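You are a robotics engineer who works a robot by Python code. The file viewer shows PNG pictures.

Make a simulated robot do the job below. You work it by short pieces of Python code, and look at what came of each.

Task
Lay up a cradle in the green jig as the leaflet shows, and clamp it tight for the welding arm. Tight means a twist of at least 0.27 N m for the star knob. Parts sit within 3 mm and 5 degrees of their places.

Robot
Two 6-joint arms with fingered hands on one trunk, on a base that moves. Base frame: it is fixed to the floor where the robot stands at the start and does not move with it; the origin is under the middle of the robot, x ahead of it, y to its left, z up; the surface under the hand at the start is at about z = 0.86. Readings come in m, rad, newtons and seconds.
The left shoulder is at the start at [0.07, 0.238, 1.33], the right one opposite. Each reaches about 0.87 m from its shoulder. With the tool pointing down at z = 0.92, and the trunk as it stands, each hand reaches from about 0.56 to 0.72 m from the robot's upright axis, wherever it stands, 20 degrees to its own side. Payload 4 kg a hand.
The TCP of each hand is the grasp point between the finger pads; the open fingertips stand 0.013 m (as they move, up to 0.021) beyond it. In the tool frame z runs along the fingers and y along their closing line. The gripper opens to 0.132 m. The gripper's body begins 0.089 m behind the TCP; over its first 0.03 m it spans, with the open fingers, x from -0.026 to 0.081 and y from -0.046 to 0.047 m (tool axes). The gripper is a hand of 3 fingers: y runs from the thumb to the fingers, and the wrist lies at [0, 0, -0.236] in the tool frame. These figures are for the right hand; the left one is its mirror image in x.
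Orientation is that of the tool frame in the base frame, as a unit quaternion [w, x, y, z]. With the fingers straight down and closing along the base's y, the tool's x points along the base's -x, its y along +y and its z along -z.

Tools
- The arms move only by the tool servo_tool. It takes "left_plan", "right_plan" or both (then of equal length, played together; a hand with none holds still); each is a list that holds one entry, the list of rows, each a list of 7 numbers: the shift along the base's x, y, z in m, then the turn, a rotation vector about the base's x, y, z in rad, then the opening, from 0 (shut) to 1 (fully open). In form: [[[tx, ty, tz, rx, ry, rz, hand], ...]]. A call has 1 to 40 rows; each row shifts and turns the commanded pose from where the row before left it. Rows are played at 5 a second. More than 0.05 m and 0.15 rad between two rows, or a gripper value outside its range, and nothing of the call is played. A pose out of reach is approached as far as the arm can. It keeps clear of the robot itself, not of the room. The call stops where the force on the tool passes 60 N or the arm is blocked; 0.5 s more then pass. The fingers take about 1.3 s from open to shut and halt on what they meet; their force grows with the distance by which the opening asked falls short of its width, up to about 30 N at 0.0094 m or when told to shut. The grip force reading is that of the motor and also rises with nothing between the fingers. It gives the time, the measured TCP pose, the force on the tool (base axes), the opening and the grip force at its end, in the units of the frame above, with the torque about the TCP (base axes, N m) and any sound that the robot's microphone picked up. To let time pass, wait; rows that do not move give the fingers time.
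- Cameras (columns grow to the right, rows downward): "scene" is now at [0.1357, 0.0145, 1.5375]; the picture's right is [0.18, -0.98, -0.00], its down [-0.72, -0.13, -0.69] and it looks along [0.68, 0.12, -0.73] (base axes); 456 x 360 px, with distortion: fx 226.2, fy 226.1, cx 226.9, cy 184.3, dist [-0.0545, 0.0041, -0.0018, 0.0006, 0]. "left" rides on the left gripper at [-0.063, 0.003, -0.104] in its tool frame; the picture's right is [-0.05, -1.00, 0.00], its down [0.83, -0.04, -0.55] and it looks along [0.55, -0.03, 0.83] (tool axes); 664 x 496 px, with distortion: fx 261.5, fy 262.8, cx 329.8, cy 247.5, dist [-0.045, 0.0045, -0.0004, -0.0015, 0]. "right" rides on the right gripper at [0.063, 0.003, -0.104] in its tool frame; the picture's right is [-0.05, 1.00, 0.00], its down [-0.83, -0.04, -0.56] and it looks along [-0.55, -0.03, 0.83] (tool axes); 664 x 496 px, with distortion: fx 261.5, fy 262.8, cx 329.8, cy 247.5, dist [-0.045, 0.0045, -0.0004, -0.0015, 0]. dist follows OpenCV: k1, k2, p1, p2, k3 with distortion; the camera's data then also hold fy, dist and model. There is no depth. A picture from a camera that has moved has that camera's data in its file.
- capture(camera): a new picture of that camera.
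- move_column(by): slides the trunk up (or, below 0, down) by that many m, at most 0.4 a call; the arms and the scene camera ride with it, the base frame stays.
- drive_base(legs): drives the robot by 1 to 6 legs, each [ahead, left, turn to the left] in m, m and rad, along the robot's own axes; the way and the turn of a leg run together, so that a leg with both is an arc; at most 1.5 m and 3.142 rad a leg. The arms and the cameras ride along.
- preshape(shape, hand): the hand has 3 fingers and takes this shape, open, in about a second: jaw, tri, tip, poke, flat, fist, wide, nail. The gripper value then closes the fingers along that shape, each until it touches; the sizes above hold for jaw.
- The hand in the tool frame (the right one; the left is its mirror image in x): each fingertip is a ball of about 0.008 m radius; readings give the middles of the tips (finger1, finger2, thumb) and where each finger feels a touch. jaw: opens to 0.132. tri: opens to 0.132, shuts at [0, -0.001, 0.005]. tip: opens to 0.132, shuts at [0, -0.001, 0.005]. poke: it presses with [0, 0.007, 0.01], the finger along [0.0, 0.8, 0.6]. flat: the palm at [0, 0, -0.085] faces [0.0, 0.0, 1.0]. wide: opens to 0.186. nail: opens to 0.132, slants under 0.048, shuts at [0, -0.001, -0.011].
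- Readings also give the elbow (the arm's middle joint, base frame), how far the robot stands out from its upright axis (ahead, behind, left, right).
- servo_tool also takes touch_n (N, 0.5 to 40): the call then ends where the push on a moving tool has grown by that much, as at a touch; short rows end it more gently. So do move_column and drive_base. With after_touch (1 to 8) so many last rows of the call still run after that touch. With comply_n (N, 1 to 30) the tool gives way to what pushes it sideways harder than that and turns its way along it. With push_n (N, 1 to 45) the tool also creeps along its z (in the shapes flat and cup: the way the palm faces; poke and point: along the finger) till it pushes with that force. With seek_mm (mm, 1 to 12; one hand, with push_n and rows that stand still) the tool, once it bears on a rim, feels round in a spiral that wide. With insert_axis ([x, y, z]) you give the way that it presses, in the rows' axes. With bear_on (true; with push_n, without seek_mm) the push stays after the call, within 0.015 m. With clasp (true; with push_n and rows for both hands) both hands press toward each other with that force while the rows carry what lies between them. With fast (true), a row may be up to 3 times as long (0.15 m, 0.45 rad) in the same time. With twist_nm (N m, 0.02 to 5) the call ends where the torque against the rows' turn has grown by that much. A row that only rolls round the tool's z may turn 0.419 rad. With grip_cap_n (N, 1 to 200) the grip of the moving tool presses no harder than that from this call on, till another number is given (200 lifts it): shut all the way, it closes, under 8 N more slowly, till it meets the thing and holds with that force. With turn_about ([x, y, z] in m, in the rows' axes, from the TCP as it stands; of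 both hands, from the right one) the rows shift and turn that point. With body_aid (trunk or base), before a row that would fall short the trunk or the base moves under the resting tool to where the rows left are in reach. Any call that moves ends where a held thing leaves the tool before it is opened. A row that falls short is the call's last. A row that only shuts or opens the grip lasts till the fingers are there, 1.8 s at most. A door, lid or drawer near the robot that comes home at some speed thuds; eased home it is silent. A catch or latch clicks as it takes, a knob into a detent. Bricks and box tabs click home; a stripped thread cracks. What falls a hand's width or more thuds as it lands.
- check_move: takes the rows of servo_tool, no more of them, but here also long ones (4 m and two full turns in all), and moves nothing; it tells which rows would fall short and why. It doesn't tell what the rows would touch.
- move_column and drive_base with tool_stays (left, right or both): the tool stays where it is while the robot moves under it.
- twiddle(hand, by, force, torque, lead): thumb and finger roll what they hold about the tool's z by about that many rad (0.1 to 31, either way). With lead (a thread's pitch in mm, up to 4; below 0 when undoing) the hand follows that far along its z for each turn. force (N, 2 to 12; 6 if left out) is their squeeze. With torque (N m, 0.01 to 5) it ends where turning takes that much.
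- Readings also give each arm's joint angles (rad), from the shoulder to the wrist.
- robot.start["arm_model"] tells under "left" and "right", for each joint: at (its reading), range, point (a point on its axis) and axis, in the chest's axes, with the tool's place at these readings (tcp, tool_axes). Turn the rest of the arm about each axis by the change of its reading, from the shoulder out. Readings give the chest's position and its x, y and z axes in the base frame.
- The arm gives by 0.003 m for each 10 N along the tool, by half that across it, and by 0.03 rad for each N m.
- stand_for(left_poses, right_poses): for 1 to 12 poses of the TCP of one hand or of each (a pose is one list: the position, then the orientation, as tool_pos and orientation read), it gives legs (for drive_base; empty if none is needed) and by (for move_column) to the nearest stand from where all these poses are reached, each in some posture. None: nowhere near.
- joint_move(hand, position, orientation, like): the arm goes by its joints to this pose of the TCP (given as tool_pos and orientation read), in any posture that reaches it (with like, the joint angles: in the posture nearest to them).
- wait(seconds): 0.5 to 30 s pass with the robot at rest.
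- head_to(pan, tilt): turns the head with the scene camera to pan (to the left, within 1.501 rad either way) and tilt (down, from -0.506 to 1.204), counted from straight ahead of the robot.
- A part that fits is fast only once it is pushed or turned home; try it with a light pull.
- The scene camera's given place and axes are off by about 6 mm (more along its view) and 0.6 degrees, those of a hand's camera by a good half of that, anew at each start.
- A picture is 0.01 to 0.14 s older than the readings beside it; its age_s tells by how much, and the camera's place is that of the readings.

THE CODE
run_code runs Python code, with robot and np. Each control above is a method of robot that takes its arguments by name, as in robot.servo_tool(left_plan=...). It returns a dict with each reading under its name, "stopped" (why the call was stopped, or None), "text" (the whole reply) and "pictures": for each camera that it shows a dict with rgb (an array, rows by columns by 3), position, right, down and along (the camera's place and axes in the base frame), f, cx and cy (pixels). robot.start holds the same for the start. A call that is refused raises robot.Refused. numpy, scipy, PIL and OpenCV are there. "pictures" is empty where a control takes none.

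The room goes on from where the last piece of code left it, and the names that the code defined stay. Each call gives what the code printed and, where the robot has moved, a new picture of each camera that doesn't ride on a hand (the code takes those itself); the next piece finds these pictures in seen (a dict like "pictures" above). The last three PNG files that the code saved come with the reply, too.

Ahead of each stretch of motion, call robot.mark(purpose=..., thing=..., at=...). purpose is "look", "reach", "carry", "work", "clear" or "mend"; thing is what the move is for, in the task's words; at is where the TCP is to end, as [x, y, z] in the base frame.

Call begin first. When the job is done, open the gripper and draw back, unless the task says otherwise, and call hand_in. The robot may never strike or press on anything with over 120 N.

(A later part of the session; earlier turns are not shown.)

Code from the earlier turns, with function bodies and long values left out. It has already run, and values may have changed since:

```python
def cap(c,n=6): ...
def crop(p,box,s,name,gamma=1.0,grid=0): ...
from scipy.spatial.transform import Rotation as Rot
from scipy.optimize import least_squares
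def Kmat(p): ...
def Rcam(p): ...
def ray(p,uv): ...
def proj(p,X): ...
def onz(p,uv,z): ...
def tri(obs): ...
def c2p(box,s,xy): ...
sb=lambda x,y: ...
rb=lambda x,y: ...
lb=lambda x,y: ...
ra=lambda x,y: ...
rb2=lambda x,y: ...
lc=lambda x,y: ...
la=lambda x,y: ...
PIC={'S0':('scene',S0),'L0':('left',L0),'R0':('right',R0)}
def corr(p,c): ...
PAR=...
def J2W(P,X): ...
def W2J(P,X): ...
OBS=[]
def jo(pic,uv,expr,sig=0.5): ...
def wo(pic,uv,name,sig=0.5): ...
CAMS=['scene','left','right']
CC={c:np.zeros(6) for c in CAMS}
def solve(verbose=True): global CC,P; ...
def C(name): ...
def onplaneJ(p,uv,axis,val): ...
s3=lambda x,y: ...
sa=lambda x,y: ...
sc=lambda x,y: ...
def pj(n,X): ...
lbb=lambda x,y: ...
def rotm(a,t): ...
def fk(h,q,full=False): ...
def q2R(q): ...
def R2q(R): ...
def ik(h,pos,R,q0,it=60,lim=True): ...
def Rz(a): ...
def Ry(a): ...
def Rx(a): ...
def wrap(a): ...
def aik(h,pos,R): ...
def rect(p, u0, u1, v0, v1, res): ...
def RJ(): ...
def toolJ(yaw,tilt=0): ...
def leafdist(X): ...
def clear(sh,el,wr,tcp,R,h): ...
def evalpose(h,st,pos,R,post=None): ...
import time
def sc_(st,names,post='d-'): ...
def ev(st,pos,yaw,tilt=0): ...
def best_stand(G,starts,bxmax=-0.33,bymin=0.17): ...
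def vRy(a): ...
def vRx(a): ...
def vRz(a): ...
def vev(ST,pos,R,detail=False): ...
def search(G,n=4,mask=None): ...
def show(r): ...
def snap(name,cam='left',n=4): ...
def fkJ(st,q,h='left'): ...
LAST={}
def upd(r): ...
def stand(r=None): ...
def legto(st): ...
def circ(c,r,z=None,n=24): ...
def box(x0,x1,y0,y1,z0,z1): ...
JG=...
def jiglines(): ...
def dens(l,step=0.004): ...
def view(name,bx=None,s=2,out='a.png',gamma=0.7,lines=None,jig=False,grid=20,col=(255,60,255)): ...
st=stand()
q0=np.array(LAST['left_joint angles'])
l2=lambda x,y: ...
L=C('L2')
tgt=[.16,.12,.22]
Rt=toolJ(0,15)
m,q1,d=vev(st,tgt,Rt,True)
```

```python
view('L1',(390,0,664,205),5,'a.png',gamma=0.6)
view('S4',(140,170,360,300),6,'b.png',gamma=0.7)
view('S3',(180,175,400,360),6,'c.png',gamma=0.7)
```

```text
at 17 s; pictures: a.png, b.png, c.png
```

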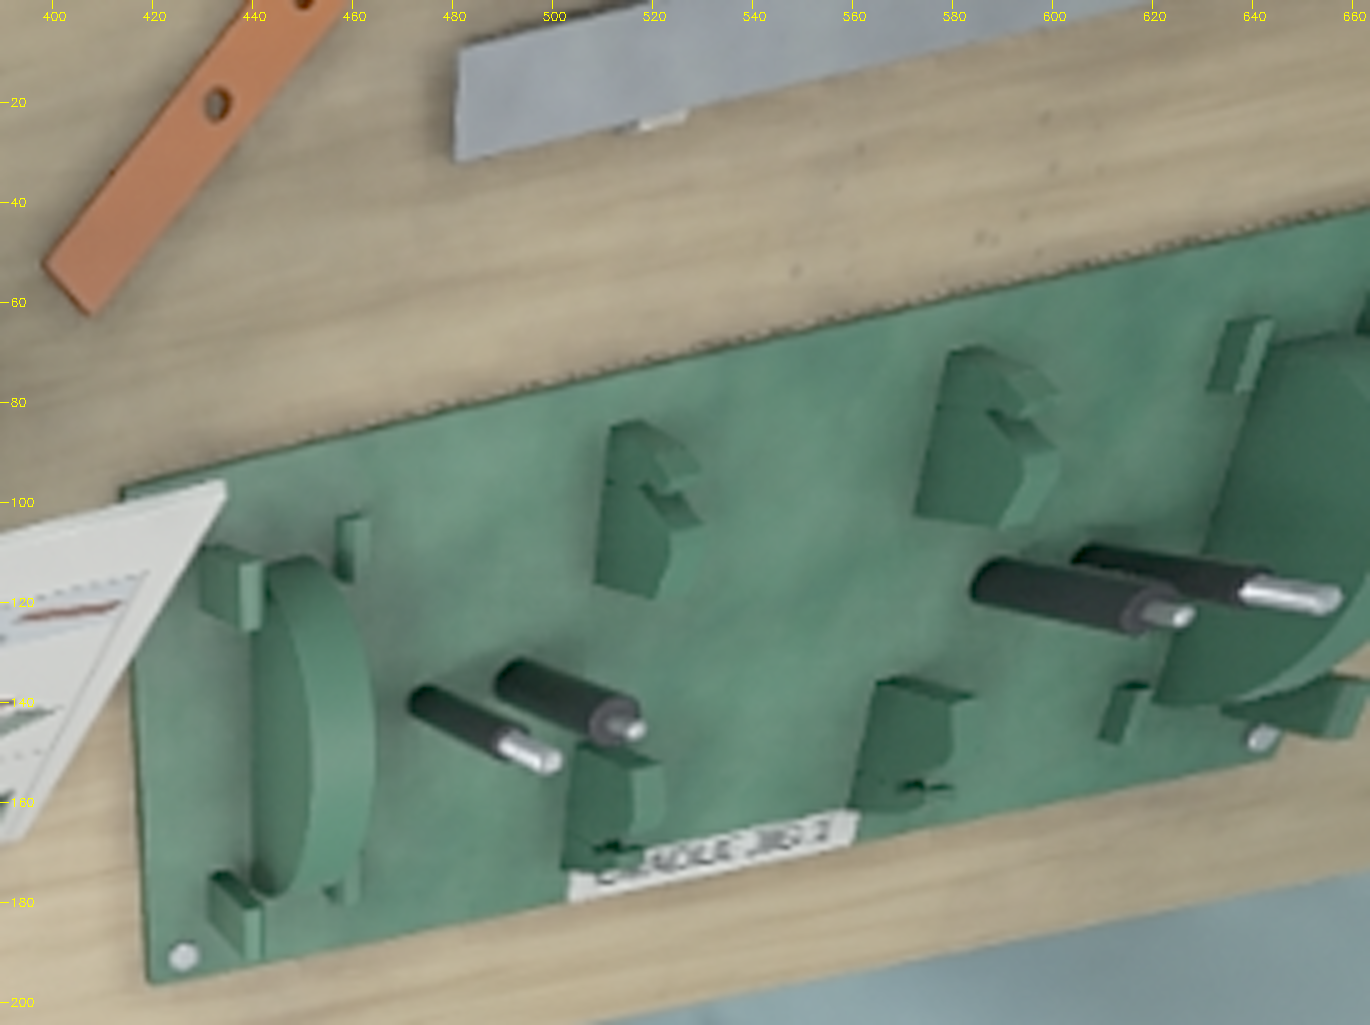

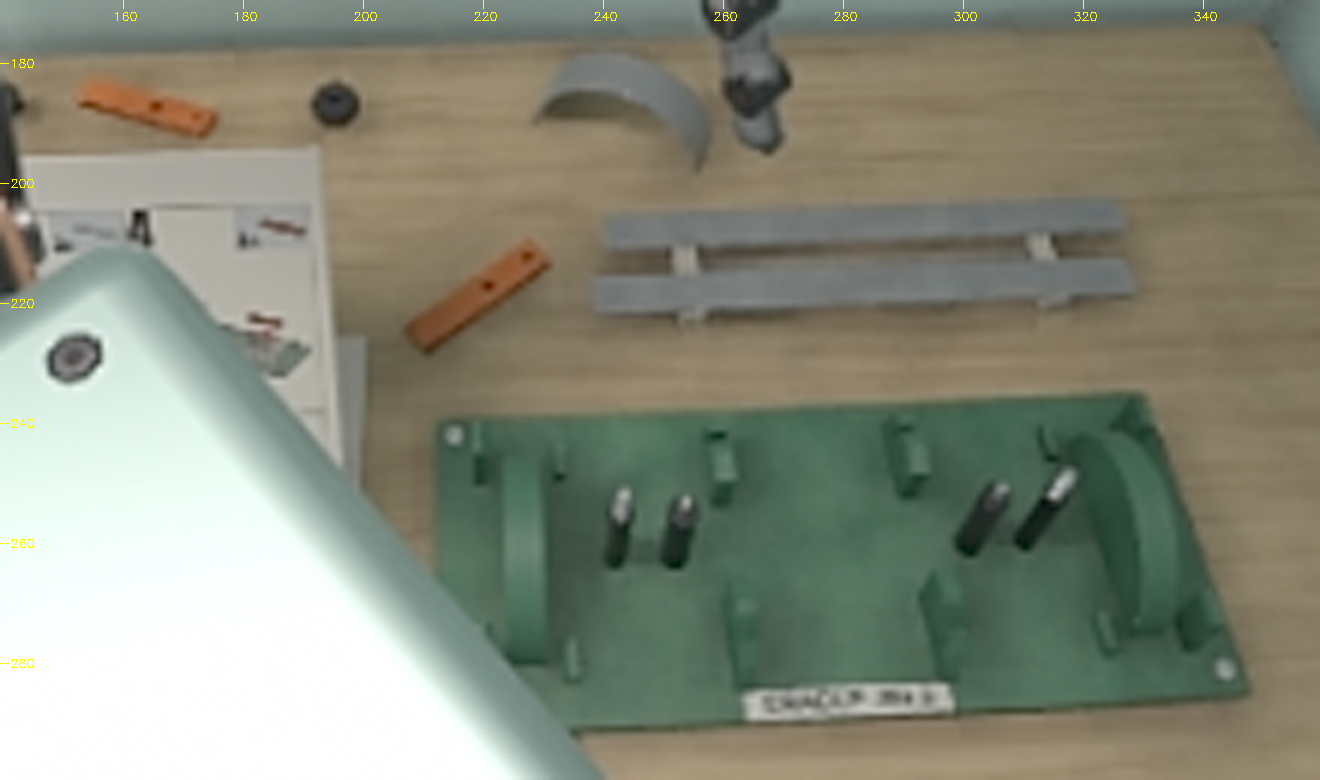

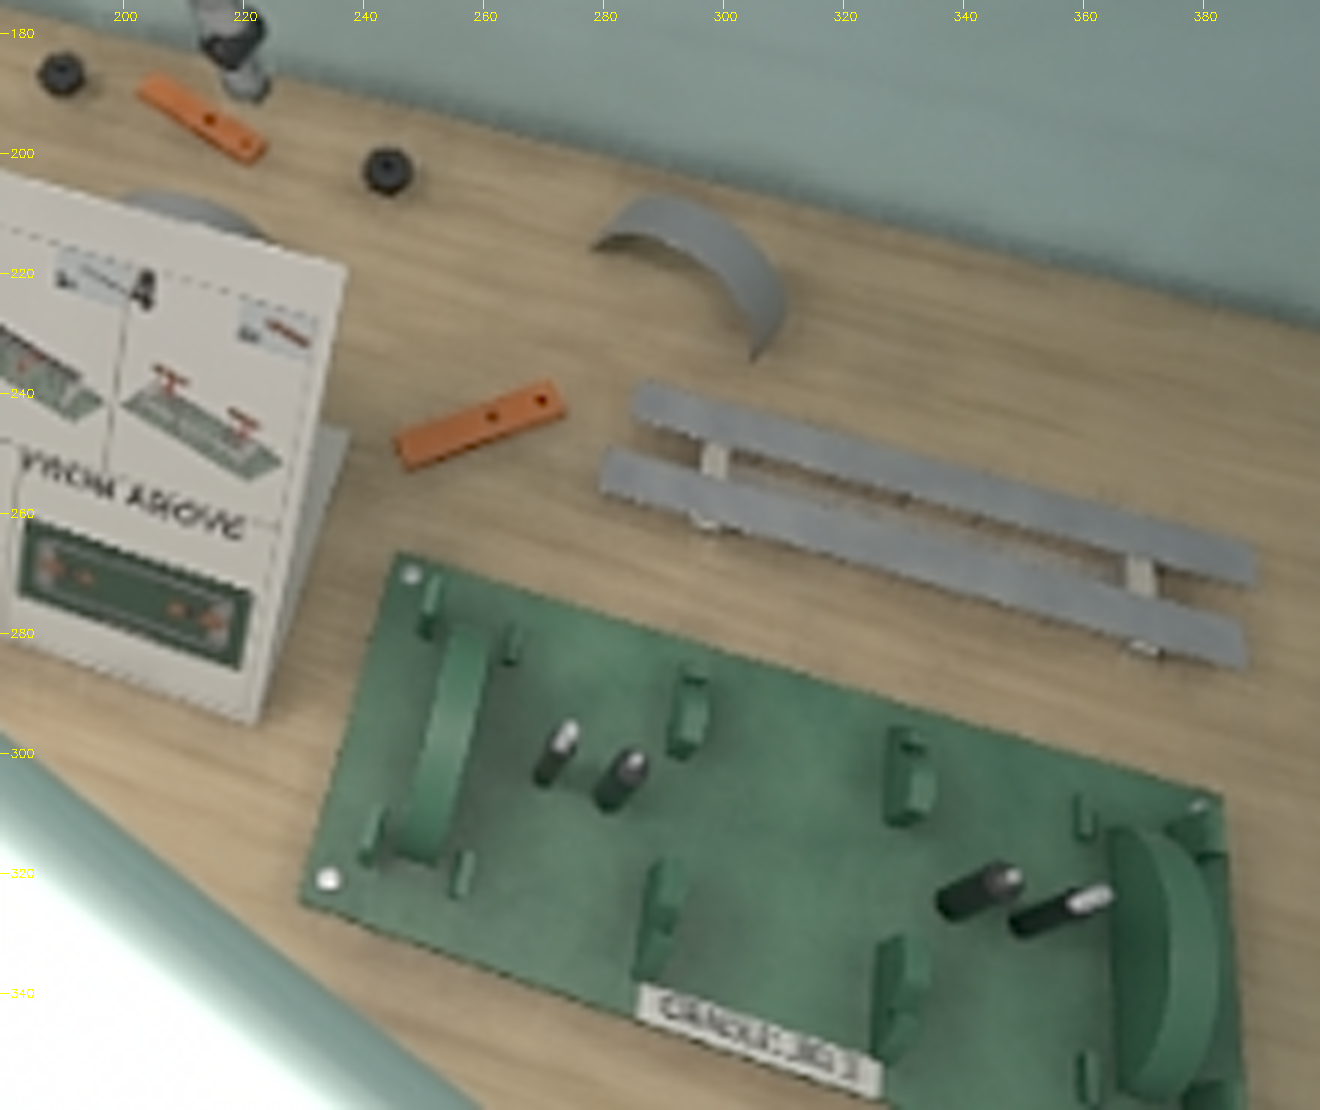

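```python
def M(b,s): return lambda x,y:c2p(b,s,(x,y))
PAR.update(s0=(.174,1),s1=(.195,1),sb=(.062,1),i0=(.1565,1),i1=(.1633,1),ih=(.012,1),o0=(.206,1),o1=(.213,1),oh=(.04,1),x0=(.0525,1),x1=(.0725,1),hz=(.066,1),zt=(-.012,.002))
f=M((400,65),5); n='L3'
jo(n,f(135,835),'bx,by,bz',.3);jo(n,f(867,667),'0,sy,sz',.3);jo(n,f(948,415),'0,ny,nz',.4);jo(n,f(904,396),'0,ny,hz',.4);jo(n,f(76,862),'px,py,0')
jo(n,f(357,70),'qx1,qy-qt,0');jo(n,f(339,139),'qx1,qy+qt,0');jo(n,f(996,131),'-qx0,qy-qt,0');jo(n,f(964,199),'-qx0,qy+qt,0');jo(n,f(1136,143),'-qx0,qy-qt,qz0');jo(n,f(1098,223),'-qx0,qy+qt,qz0');jo(n,f(1281,155),'-qx2,qy-qt,qz2');jo(n,f(1236,240),'-qx2,qy+qt,qz2')
jo(n,f(646,90),'qx2,qy-qt,qz2',.7);jo(n,f(618,173),'qx2,qy+qt,qz2',.7)
jo(n,f(285,661),'sb,s0,0');jo(n,f(259,580),'x1,i0,0');jo(n,f(262,595),'x1,i0,ih');jo(n,f(364,607),'x0,i0,ih');jo(n,f(254,624),'x1,i1,ih');jo(n,f(974,698),'-x1,i0,ih');jo(n,f(961,728),'-x1,i1,ih')
jo(n,f(203,770),'x1,o0,0');jo(n,f(289,779),'x0,o0,0');jo(n,f(215,870),'x1,o0,oh');jo(n,f(313,885),'x0,o0,oh');jo(n,f(209,893),'x1,o1,oh');jo(n,f(918,976),'-x1,o0,oh');jo(n,f(905,1013),'-x1,o1,oh',1);jo(n,f(801,993),'-x0,o1,oh');jo(n,f(818,955),'-x0,o0,oh',1);jo(n,f(837,884),'-x1,o0,0')
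f=M((180,20),5)
wo(n,f(805,899),'h1',.3);wo(n,f(732,786),'h2',.3);wo(n,f(951,640),'s1l');wo(n,f(829,626),'s1lf');wo(n,f(730,562),'s2l');wo(n,f(610,551),'s2lf')
f=M((220,230),8)
wo(n,f(150,184),'k1',.3);wo(n,f(260,945),'k2',.3);wo(n,f(230,609),'g1',.3);wo(n,f(259,523),'g2',.3);wo(n,f(776,428),'a2n');wo(n,f(608,402),'a2f');wo(n,f(1122,187),'lf')
n='L2'; f=M((50,20),6)
wo(n,f(420,242),'k1',.3);wo(n,f(133,917),'k2',.3);wo(n,f(1146,177),'h2',.3);wo(n,f(1158,326),'h1',.3);wo(n,f(339,567),'g2',.3);wo(n,f(267,627),'g1',.3);wo(n,f(806,692),'a2n');wo(n,f(690,616),'a2f',.8);wo(n,f(1113,646),'lf')
f=M((270,0),5)
jo(n,f(91,668),'bx,by,bz',.3);jo(n,f(408,956),'-bx,by,bz',.3);jo(n,f(455,675),'0,sy,sz',.3);jo(n,f(532,578),'0,ny,nz',.4);jo(n,f(527,570),'0,ny,hz',.4);jo(n,f(1030,35),'0,-ny,nz');jo(n,f(1010,46),'0,-ny,hz');jo(n,f(410,990),'-px,py,0')
jo(n,f(411,275),'qx1,qy-qt,0');jo(n,f(387,302),'qx1,qy+qt,0');jo(n,f(876,266),'-qx0,-qy+qt,0');jo(n,f(609,552),'-qx0,qy+qt,0');jo(n,f(763,111),'qx0,-qy+qt,0');jo(n,f(226,605),'sb,s0,0');jo(n,f(461,832),'-sb,s0,0');jo(n,f(188,648),'sb,s1,0');wo(n,f(59,253),'s1l')
n='L1'; f=M((390,0),5)
jo(n,f(184,956),'-bx,by,bz',.3);jo(n,f(1262,738),'-bx,-by,bz');jo(n,f(547,760),'0,sy,sz');jo(n,f(1327,598),'0,-sy,sz');jo(n,f(635,729),'0,ny,nz');jo(n,f(1182,615),'0,-ny,nz');jo(n,f(915,514),'qx0,-qy+qt,0');jo(n,f(949,352),'qx1,-qy+qt,0');jo(n,f(594,583),'qx0,qy+qt,0');jo(n,f(611,427),'qx1,qy+qt,0');jo(n,f(876,681),'-qx0,-qy+qt,0');jo(n,f(1153,701),'-sb,-s0,0');jo(n,f(1207,389),'x0,-i0,0')
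wo(n,f(217,104),'h1',.3);wo(n,f(454,162),'s1l');wo(n,f(460,49),'s1lf')
n='S4'; f=M((140,170),6)
jo(n,f(454,435),'bx,by,bz',.3);jo(n,f(1224,668),'-bx,-by,bz',.3);jo(n,f(624,495),'0,sy,sz');jo(n,f(1068,475),'0,-sy,sz');wo(n,f(487,285),'h1',.3);wo(n,f(527,256),'h2',.3);wo(n,f(334,98),'k1');wo(n,f(157,105),'g1',.3)
n='S3'; f=M((180,175),6)
jo(n,f(411,574),'bx,by,bz',.3);jo(n,f(328,878),'-bx,by,bz',.3);jo(n,f(570,728),'0,sy,sz');jo(n,f(1102,894),'0,-sy,sz');wo(n,f(492,415),'h1',.3);wo(n,f(541,400),'h2',.3);wo(n,f(388,164),'k1');wo(n,f(210,119),'g1',.3);wo(n,f(61,69),'k2')
n='R0'
jo(n,rb2(465,350),'-x1,-i1,0');jo(n,rb2(487,472),'-x0,-i1,0');jo(n,rb2(318,475),'-sb,-s1,0',.7);jo(n,rb2(425,430),'-sb,-s0,0',.7);jo(n,rb2(207,447),'-x1,-o1,0',.7);jo(n,rb2(265,598),'-x0,-o1,oh',.7);jo(n,rb2(313,583),'-x0,-o0,oh',.7)
n='L0'
jo(n,la(341,624),'x1,o1,0');jo(n,la(367,617),'x1,o0,0');jo(n,la(530,582),'x1,i1,0');jo(n,la(556,575),'x1,i0,0');jo(n,la(323,1040),'-x0,o1,0');jo(n,la(318,1095),'-x1,o1,0');jo(n,la(377,1055),'-sb,s1,0')
PC={}
PSIG={'scene':[.0006]*3+[.002]*3,'left':[.0004]*3+[.0015]*3,'right':[.0004]*3+[.0015]*3}
def solve(verbose=True):
    global P,CC,PC,SD
    names=list(PAR); x0=np.array([PAR[n][0] for n in names]); sg=np.array([PAR[n][1] for n in names])
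    pics=[k for k in PIC if any(o[0]==k for o in OBS)]
    cs=np.concatenate([[.004,.004,.006,.007,.007,.007],[.0025,.0025,.0035,.004,.004,.004]*2]+[PSIG[PIC[k][0]] for k in pics])
    isj=np.array([',' in o[4] for o in OBS])
    code=compile('np.array(['+','.join('('+(o[4] if j else f'{o[4]}_x,{o[4]}_y,{o[4]}_z')+')' for o,j in zip(OBS,isj))+'],float)','x','eval')
    UV=np.array([o[1] for o in OBS]); SG=np.array([o[3] for o in OBS])[:,None]
    idx={k:np.array([i for i,o in enumerate(OBS) if o[0]==k]) for k in pics}
    N=len(names)
    def res(x,show=False):
        P=dict(zip(names,x[:N])); c=x[N:].reshape(-1,6)
        X=eval(code,dict(P,np=np)); X[isj]=J2W(P,X[isj]); D=np.zeros_like(UV)
        for i,k in enumerate(pics):
            D[idx[k]]=proj(corr(PIC[k][1],c[CAMS.index(PIC[k][0])]+c[3+i]),X[idx[k]])-UV[idx[k]]
        if show:
            for o,d in zip(OBS,D):
                if np.abs(d).max()>2.5*o[3]: print('  big',o[0],o[4],d)
        return np.concatenate([(D/SG).ravel(),(x[:N]-x0)/sg,x[N:]/cs])
    xi=np.concatenate([[P.get(n,PAR[n][0]) for n in names]]+[CC[c] for c in CAMS]+[PC.get(k,np.zeros(6)) for k in pics])
    s=least_squares(res,xi,x_scale=0.01,loss='soft_l1',f_scale=2.5,max_nfev=30)
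    P=dict(zip(names,s.x[:N])); c=s.x[N:].reshape(-1,6); CC=dict(zip(CAMS,c[:3])); PC=dict(zip(pics,c[3:]))
    sd=np.sqrt(np.diag(np.linalg.pinv(s.jac.T@s.jac))); SD=dict(zip(names,sd))
    for k in JG:
        if k in P: JG[k]=P[k]
    if verbose:
        res(s.x,True); print('rms',np.sqrt(np.mean(s.fun**2)))
        print(' '.join(f'{n}={P[n]*1000:.1f}±{sd[i]*1000:.1f}' for i,n in enumerate(names) if '_' not in n))
        for n in names:
            if n.endswith('_x'): print(n[:-2],np.round(W2J(P,[P[n[:-1]+a] for a in 'xyz'])*1000,1),end='; ')
        print('\nCC left',CC['left']*1000,sd[N+6:N+12]*1000)
        for k in pics: print(k,np.round(PC[k]*1000,1),end='; ')
        print()
def C(name): return corr(PIC[name][1],CC[PIC[name][0]]+PC.get(name,np.zeros(6)))
t0=time.time(); solve(); print(time.time()-t0)
```

```text
big L3 -x1,i1,ih [-1.4787  0.4314]
  big L3 x0,o0,0 [0.0717 1.7759]
  big L3 x1,o0,oh [ 0.6565 -1.5934]
  big L3 -x1,o0,oh [1.355  1.6584]
  big L3 -x1,o0,0 [-1.8008 -1.4863]
rms 0.659089985016596
jx=390.0±0.8 jy=-92.7±0.9 jz=873.1±2.3 jh=282.5±2.3 px=98.6±0.4 py=238.1±0.6 bx=85.7±0.3 by=225.2±0.5 bz=2.5±0.5 sy=127.5±0.4 sz=92.3±0.5 ny=91.6±0.3 nz=80.1±0.4 qy=59.9±0.2 qt=5.7±0.1 qx0=30.3±0.2 qx1=82.9±0.3 qz0=39.0±0.4 qx2=46.5±0.2 qz2=45.5±0.4 s0=173.9±0.6 s1=194.9±0.7 sb=62.4±0.3 i0=155.6±0.4 i1=162.9±0.5 ih=9.9±0.7 o0=206.1±0.6 o1=213.4±0.6 oh=44.7±0.6 x0=52.1±0.3 x1=73.5±0.3 hz=66.9±0.6 zt=-12.0±2.0
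h1 [204.2 201.1  -2.6]; h2 [226.  172.7  -2.7]; s1r [ 170.9 -255.2    7.7]; s1l [172.6 128.1   6.1]; s1lf [201.5 128.1   6.8]; s2l [225.7 116.2   7.1]; s2lf [255.3 116.4   6.9]; k1 [370.7 317.7  10.1]; k2 [382.  584.2  10.5]; g1 [379.9 460.8  -2.5]; g2 [368.  428.1  -4. ]; a2n [238.5 367.9 -11.9]; a2f [278.1 371.6 -12.5]; lf [169.8 288.7 -13.4]; 
CC left [ 0.6293  1.2048  0.8225 -3.5171  1.4246  1.6394] [0.8453 1.587  1.5807 1.5953 1.6666 2.0571]
S0 [-0.  -0.   0.   0.   0.1 -0.2]; L0 [-0.1 -0.1 -0.3  1.1  0.1 -0.1]; R0 [-0.1 -0.  -0.  -0.1 -0.3 -0.6]; S3 [ 0.   0.1  0.  -0.6 -0.   0.3]; L1 [ 0.1  0.1  0.1 -1.6  0.2 -1.4]; S4 [ 0.  -0.   0.   0.2  0.2 -0.1]; L2 [ 0.1 -0.   0.1  0.1  0.6  0.8]; L3 [-0.   0.1  0.1 -0.1 -0.7  0.9]; 
5.813185453414917
at 17 s; pictures: none, as the robot has not moved
```

```python
from scipy.spatial.transform import Slerp
from scipy.interpolate import PchipInterpolator
def poseJ(r=None):
    r=r or LAST
    return W2J(P,r['left_tool_pos']),RJ().T@q2R(r['left_orientation'])
def angles(R):
    # inverse of toolJ (+ residual roll about x_j)
    z=R[:,2]; tilt=np.degrees(np.arctan2(z[0],-z[2])); roll=np.degrees(np.arcsin(z[1]))
    y=Ry(np.radians(tilt))@R[:,1]; return np.round([np.degrees(np.arctan2(y[1],y[0])),tilt,roll],2)
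OPEN=[1.0]
def mkpath(wps,step=0.03,rstep=0.12,ease=True):
    """wps: list of (posJ, RJ, opening or None) -> list of poses"""
    p0,R0=poseJ(); ps=[p0]+[np.array(w[0],float) for w in wps]; Rs=Rot.from_matrix([R0]+[w[1] for w in wps]); os_=[OPEN[0]]
    for w in wps: os_.append(os_[-1] if len(w)<3 or w[2] is None else w[2])
    s=[0]
    for i in range(len(wps)):
        s.append(s[-1]+max(np.linalg.norm(ps[i+1]-ps[i])/step,(Rs[i+1]*Rs[i].inv()).magnitude()/rstep,1e-3))
    s=np.array(s); n=int(np.ceil(s[-1]))
    if ease and n>=2:
        w=np.ones(n+2); w[0]=w[-1]=0.4; w[1]=min(w[1],0.8); w[-2]=min(w[-2],0.8)
        if w.sum()<s[-1]: w=np.insert(w,2,1)
        u=np.cumsum(w)/w.sum()*s[-1]
    else: u=np.linspace(0,s[-1],n+1)[1:]
    u=np.minimum(u,s[-1])
    pos=np.stack([np.interp(u,s,np.array(ps)[:,k]) for k in range(3)],1)
    RR=Slerp(s,Rs)(u).as_matrix(); oo=np.interp(u,s,os_)
    return list(zip(pos,RR,oo))
def torows(path):
    p,R=poseJ(); rows=[]
    for p2,R2,o in path:
        rows.append([float(v) for v in np.concatenate([RJ()@(p2-p),RJ()@Rot.from_matrix(R2@R.T).as_rotvec(),[np.clip(o,0,1)]])]); p,R=p2,R2
    return rows
def chk(path,st=None,verbose=False):
    st=stand() if st is None else st; o=[vev(st,p,R,True) for p,R,_ in path]
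    m=np.array([a[0][0] for a in o]); d=np.array([a[2][0] for a in o]); q=np.array([a[1][0] for a in o])
    if verbose:
        for (p,R,_),a,b,c in zip(path,m,d,q): print(np.round(p,3),round(a,2),round(b,3),np.round(c,2))
    print('rows',len(path),'min margin',m.min().round(3),'at',m.argmin(),'min clearance',d.min().round(3),'max dq',np.abs(np.diff(q,axis=0)).max().round(2) if len(q)>1 else 0)
    return m.min()
def status(r=None):
    r=r or LAST; p,R=poseJ(r)
    print('t',r['t'],'stop',r['stopped'],'| J',np.round(p*1000,1),'ang',angles(R),'| F_J',np.round(RJ().T@r['left_force'],1),'T_J',np.round(RJ().T@r['left_ft_torque'],2),'| gap',r['left_finger_gap'],'grip',r['left_grip_force'],'| dz',round(stand(r)[3],3),{k:r[k] for k in r if k not in robot.start and k!='pictures'})
def play(path,hold=0,**kw):
    rows=torows(path)+[[0,0,0,0,0,0,float(np.clip(path[-1][2],0,1))]]*hold
    r=robot.servo_tool(left_plan=[rows],**kw); OPEN[0]=rows[-1][6]
    for k in list(LAST):
        if k not in robot.start: del LAST[k]
    upd(r); status(r); return r
def go(wps,step=0.03,rstep=0.12,hold=0,ease=True,**kw):
    path=mkpath(wps,step,rstep,ease); 
    if chk(path)<-0.02: raise RuntimeError('out of reach')
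    return play(path,hold,**kw)
def mark(purpose,thing,pJ): robot.mark(purpose=purpose,thing=thing,at=[float(v) for v in J2W(P,pJ)])
def archlines(c,yaw,R=None,r=0.067,t=0.003,w=0.04):
    # c: centre of the circle; axis along heading yaw
    R=Rz(np.radians(yaw)) if R is None else R; a=np.linspace(0,np.pi,31); L=[]
    for s in (-1,1):
        for rr in (r,r-t): L.append(np.stack([a*0+s*w/2,rr*np.cos(a),rr*np.sin(a)],1))
        L.append(np.array([[-w/2,s*r,0],[w/2,s*r,0]]))
    return [np.array(c)+l@R.T for l in L]
wps=[([.235,.21,.15],toolJ(3,5),.7),([.255,.30,.115],toolJ(4.5),.55),([.254,.425,.10],toolJ(4.5),.5)]
path=mkpath(wps); chk(path,verbose=True)
print(vev(stand(),[.253,.4366,.05],toolJ(4.5),True))
print(robot.check_move(left_plan=[torows(path)])['text'][:700])
view('L3',(180,20,400,370),3.5,'a.png',lines=archlines([.253,.4366,-.012],4.5)+archlines([.350,.093,-.012],-25))
```

```text
[0.17  0.129 0.214] 0.15 0.116 [ 0.14  0.49  0.    1.88  0.31 -1.85  0.97]
[0.182 0.144 0.202] 0.21 0.105 [ 0.12  0.56  0.    1.83  0.4  -1.8   0.99]
[0.198 0.163 0.187] 0.28 0.096 [ 0.1   0.64  0.    1.76  0.51 -1.73  0.99]
[0.213 0.182 0.172] 0.35 0.087 [ 0.09  0.7   0.    1.67  0.59 -1.66  0.97]
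[0.228 0.202 0.156] 0.32 0.079 [ 0.09  0.74  0.    1.58  0.66 -1.6   0.93]
[0.238 0.225 0.144] 0.3 0.076 [ 0.07  0.79  0.    1.5   0.74 -1.55  0.9 ]
[0.244 0.251 0.134] 0.3 0.075 [ 0.03  0.85  0.    1.45  0.81 -1.49  0.86]
[0.25  0.278 0.124] 0.29 0.074 [-0.    0.89 -0.    1.39  0.89 -1.44  0.82]
[0.255 0.305 0.114] 0.29 0.073 [-0.04  0.93 -0.    1.33  0.95 -1.39  0.77]
[0.255 0.333 0.111] 0.27 0.077 [-0.13  1.   -0.    1.33  1.04 -1.32  0.75]
[0.255 0.362 0.108] 0.2 0.08 [-0.22  1.07 -0.    1.32  1.14 -1.24  0.73]
[0.254 0.391 0.104] 0.14 0.082 [-0.31  1.14 -0.    1.29  1.23 -1.15  0.69]
[0.254 0.414 0.101] 0.09 0.083 [-0.39  1.18 -0.    1.27  1.32 -1.09  0.65]
[0.254 0.425 0.1  ] 0.07 0.084 [-0.42  1.2  -0.    1.26  1.36 -1.05  0.63]
rows 14 min margin 0.07 at 13 min clearance 0.073 max dq 0.1
(array([0.1534]), array([[-0.2551,  1.0125, -0.    ,  1.0688,  1.1906, -1.084 ,  0.485 ]]), array([0.0384]))
every row is in reach
left fingertips at the last pose, as now bent (base frame): [[0.588, 0.402, 0.968], [0.579, 0.424, 0.968], [0.444, 0.36, 0.969]]
at 17 s; pictures: scene, a.png
```

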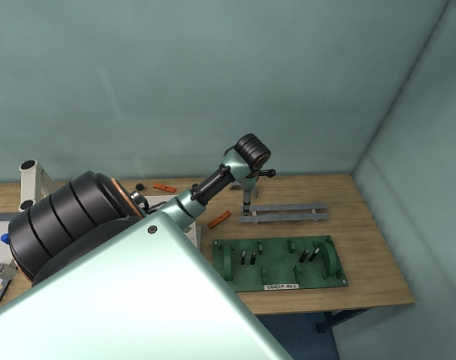

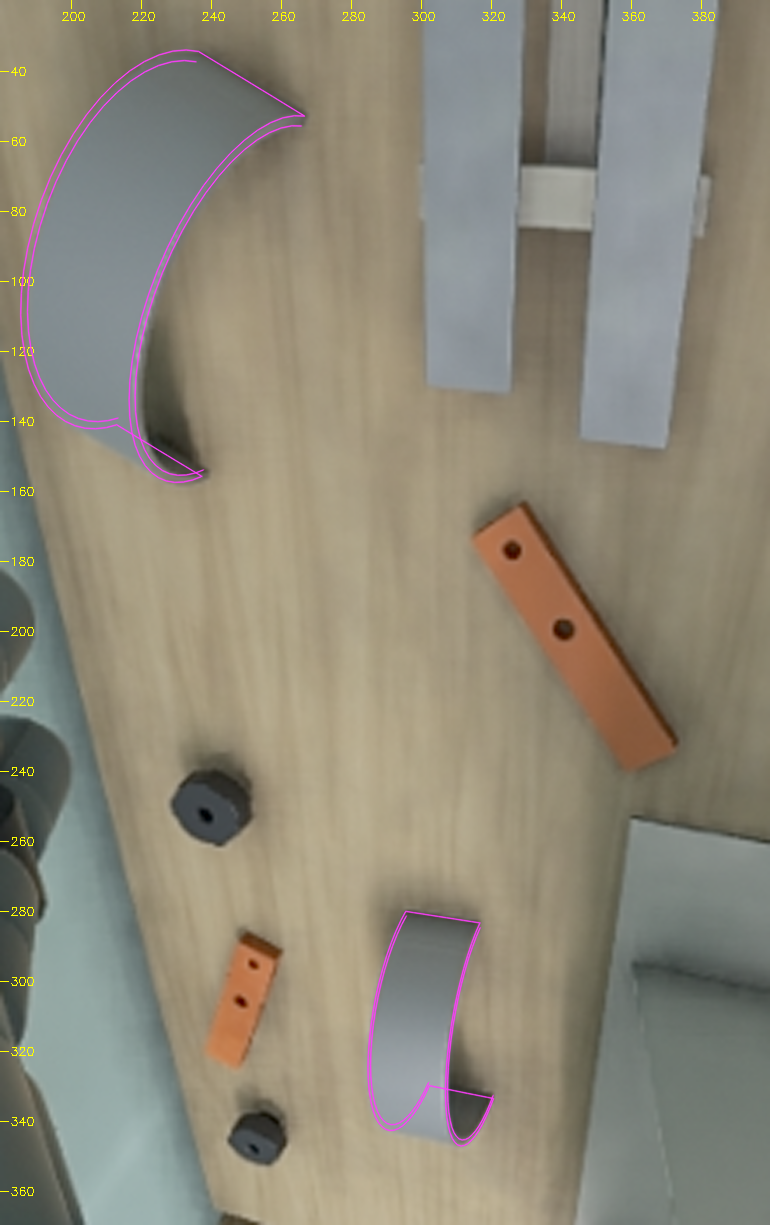

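```python
mark("reach","arch behind the leaflet",[.253,.4366,.05])
r=go([([.235,.21,.15],toolJ(3,5),.7),([.255,.30,.115],toolJ(4.5),.55),([.2535,.425,.09],toolJ(4.5),.5)],step=.035)
show(r); print(r['left_fingertips'])
snap('L4'); view('L4',lines=archlines([.253,.4366,-.012],4.5))
snap('S5','scene'); view('S5',(80,100,300,280),5,'b.png')
```

```text
rows 13 min margin 0.117 at 12 min clearance 0.073 max dq 0.11
t 21.0 stop None | J [251.2 425.2  89.4] ang [ 4.75 -0.16  0.02] | F_J [ 0.4 -0.  -0.1] T_J [ 0.01 -0.02 -0.02] | gap 0.0651 grip 0.0 | dz 0.159 {"left joints allow a turn about the tool's z of": [3.491, -2.269]}
t 21.0; stopped None; left_tool_pos [0.5127, 0.3857, 0.9625]; left_orientation [-0.001, 0.567, 0.824, -0.001]; left_force [0.4, 0.1, -0.1]; left_ft_torque [0.02, -0.02, -0.02]; left_finger_gap 0.0651; left_grip_force 0.0; left_joint angles [-0.398, 1.161, 0.0, 1.243, 1.316, -1.065, 0.625]; left_elbow [0.2431, 0.4257, 1.3604]; robot x, y, heading [-0.0965, 0.0224, -0.604]; chest position [-0.0981, 0.0167, 1.4883]; {"left joints allow a turn about the tool's z of": [3.491, -2.269]}
[[-0.0123, 0.0408, 0.0052], [0.0122, 0.0404, 0.0045], [0.0, -0.0415, 0.004]]
at 21 s; pictures: scene, a.png, b.png
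```

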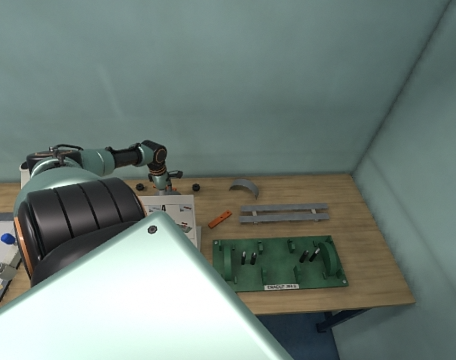

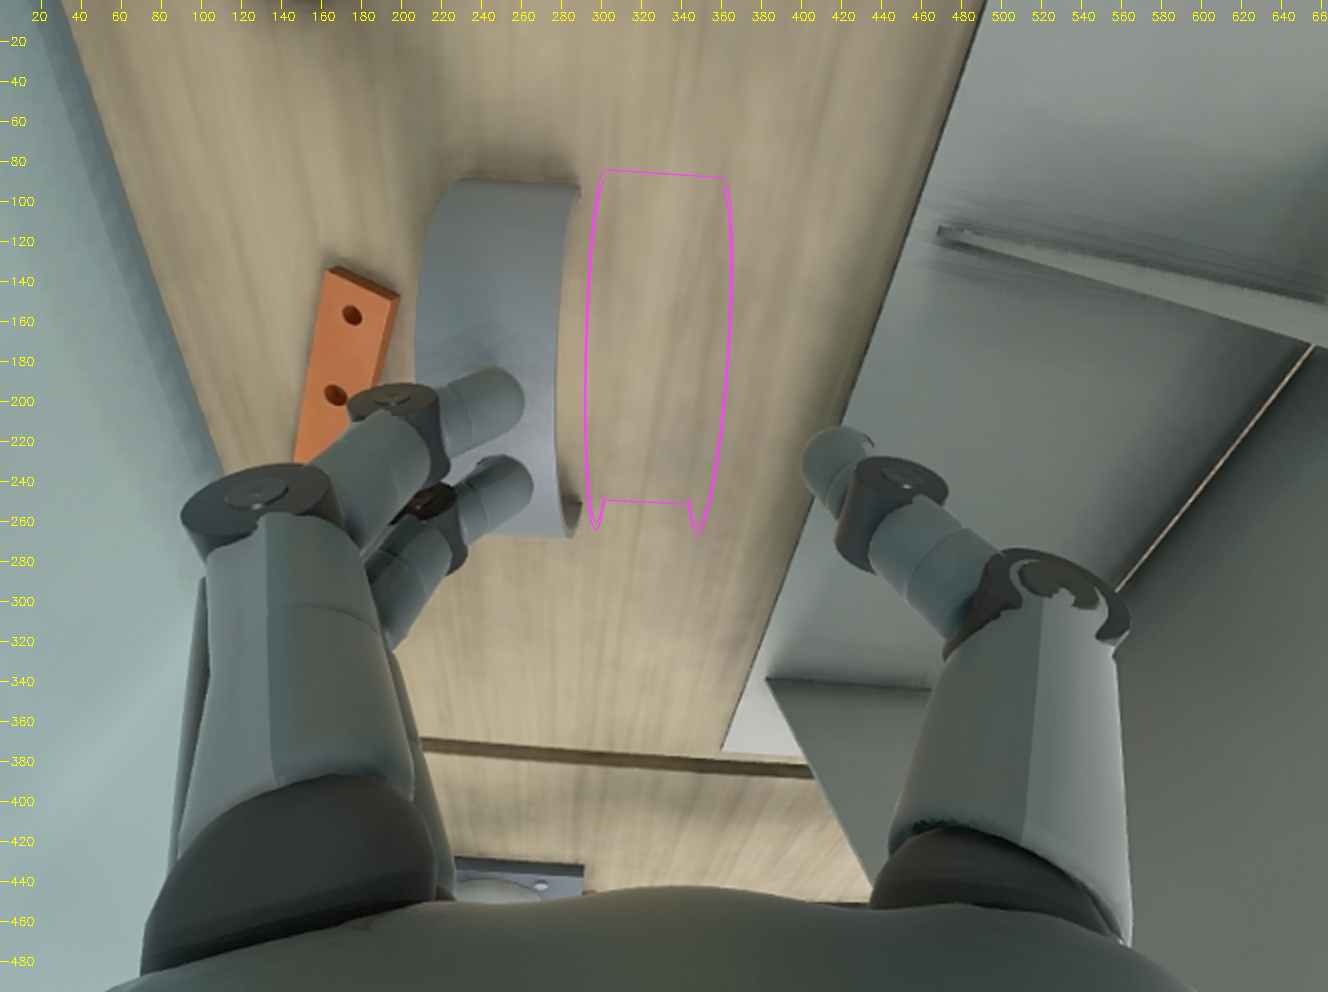

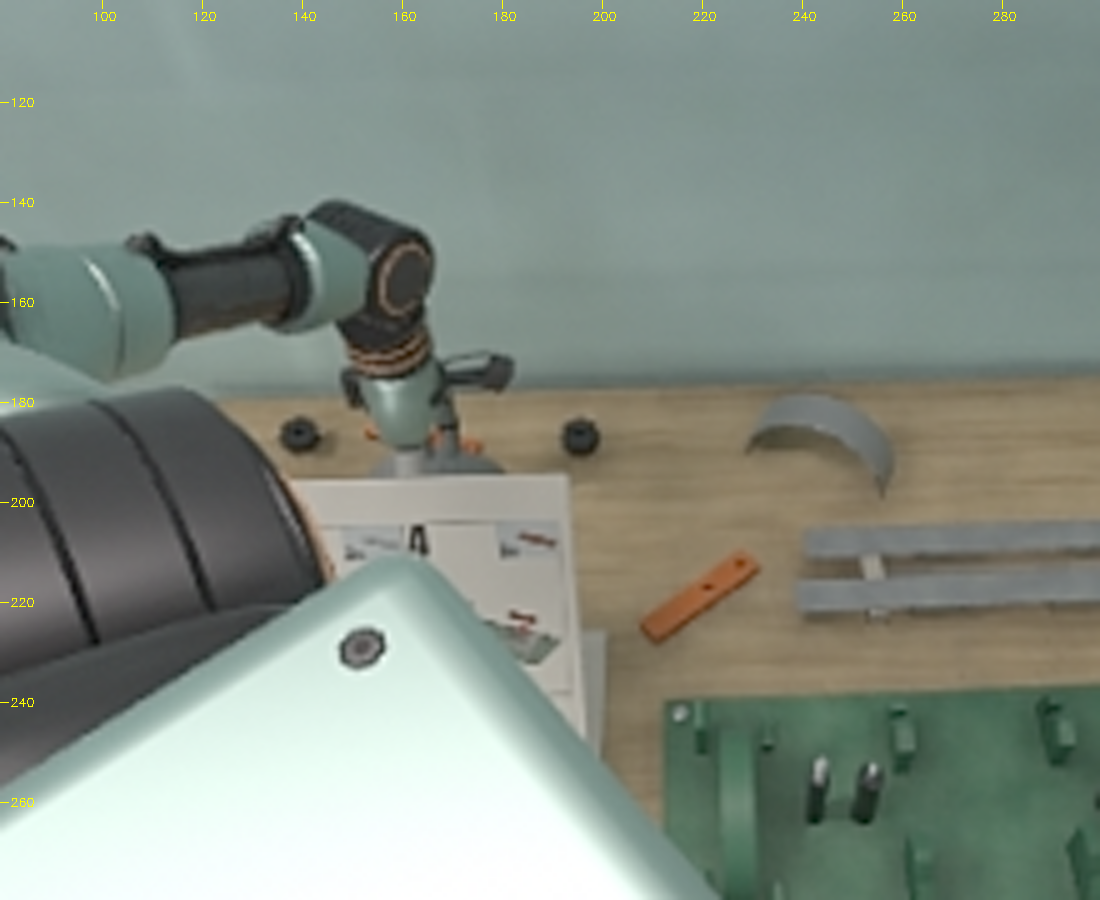

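```python
def WP(n): return W2J(P,[P[n+'_'+a] for a in 'xyz'])
print(r['text'])
Ls=[circ(WP(n),.004) for n in ['g1','g2','k1','k2','lf','h1','h2']]+[np.array([[.1698,.2887,-.012],[.1698,.71,-.012]])]+[np.array([[.443,.2,-.012],[.443,.9,-.012]])]
view('L4',lines=Ls+archlines([.2975,.4366,-.012],4.5))
view('S5',(120,160,260,250),9,'b.png',lines=Ls)
view('S4',(120,160,260,250),9,'c.png',lines=Ls)
for q in [(580,186),(457,178)]: print(onplaneJ(C('L4'),lb(*q),2,-.012))
```

```text
t: 21.0
left_tool_pos: [0.5127, 0.3857, 0.9625]
left_orientation: [-0.001, 0.567, 0.824, -0.001]
left_force: [0.4, 0.1, -0.1]
left_ft_torque: [0.02, -0.02, -0.02]
left_finger_gap: 0.0651
left_grip_force: 0.0
left_shape: jaw
left_fingertips: [[-0.0123, 0.0408, 0.0052], [0.0122, 0.0404, 0.0045], [0.0, -0.0415, 0.004]]
left_joint angles: [-0.398, 1.161, 0.0, 1.243, 1.316, -1.065, 0.625]
left_elbow: [0.2431, 0.4257, 1.3604]
right_tool_pos: [0.0346, -0.5126, 1.3198]
right_orientation: [-0.001, 0.298, 0.955, 0.0]
right_force: [0.6, 0.5, -0.3]
right_ft_torque: [0.04, -0.04, -0.03]
right_finger_gap: 0.1321
right_grip_force: 0.2
right_shape: jaw
right_fingertips: [[0.0121, 0.0736, 0.0045], [-0.0122, 0.0742, 0.0056], [-0.0005, -0.0753, 0.0034]]
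right_joint angles: [-0.213, 2.414, 0.0, 2.105, -0.895, 0.984, 1.988]
right_elbow: [-0.2318, -0.4408, 1.7165]
left joints allow a turn about the tool's z of: [3.491, -2.269]
trunk travel left (down, up): [-0.935, 0.005]
robot x, y, heading: [-0.0965, 0.0224, -0.604]
stands out: [0.464, 0.262, 0.721, 0.527]
chest position: [-0.0981, 0.0167, 1.4883]
chest axes: [[0.8231, -0.5679, -0.0014], [0.5679, 0.8231, -0.0007], [0.0016, -0.0002, 1.0]]
head pan, tilt: [0.852, 0.848]
[ 0.2859  0.3774 -0.012 ]
[ 0.3275  0.3803 -0.012 ]
at 21 s; pictures: a.png, b.png, c.png
```

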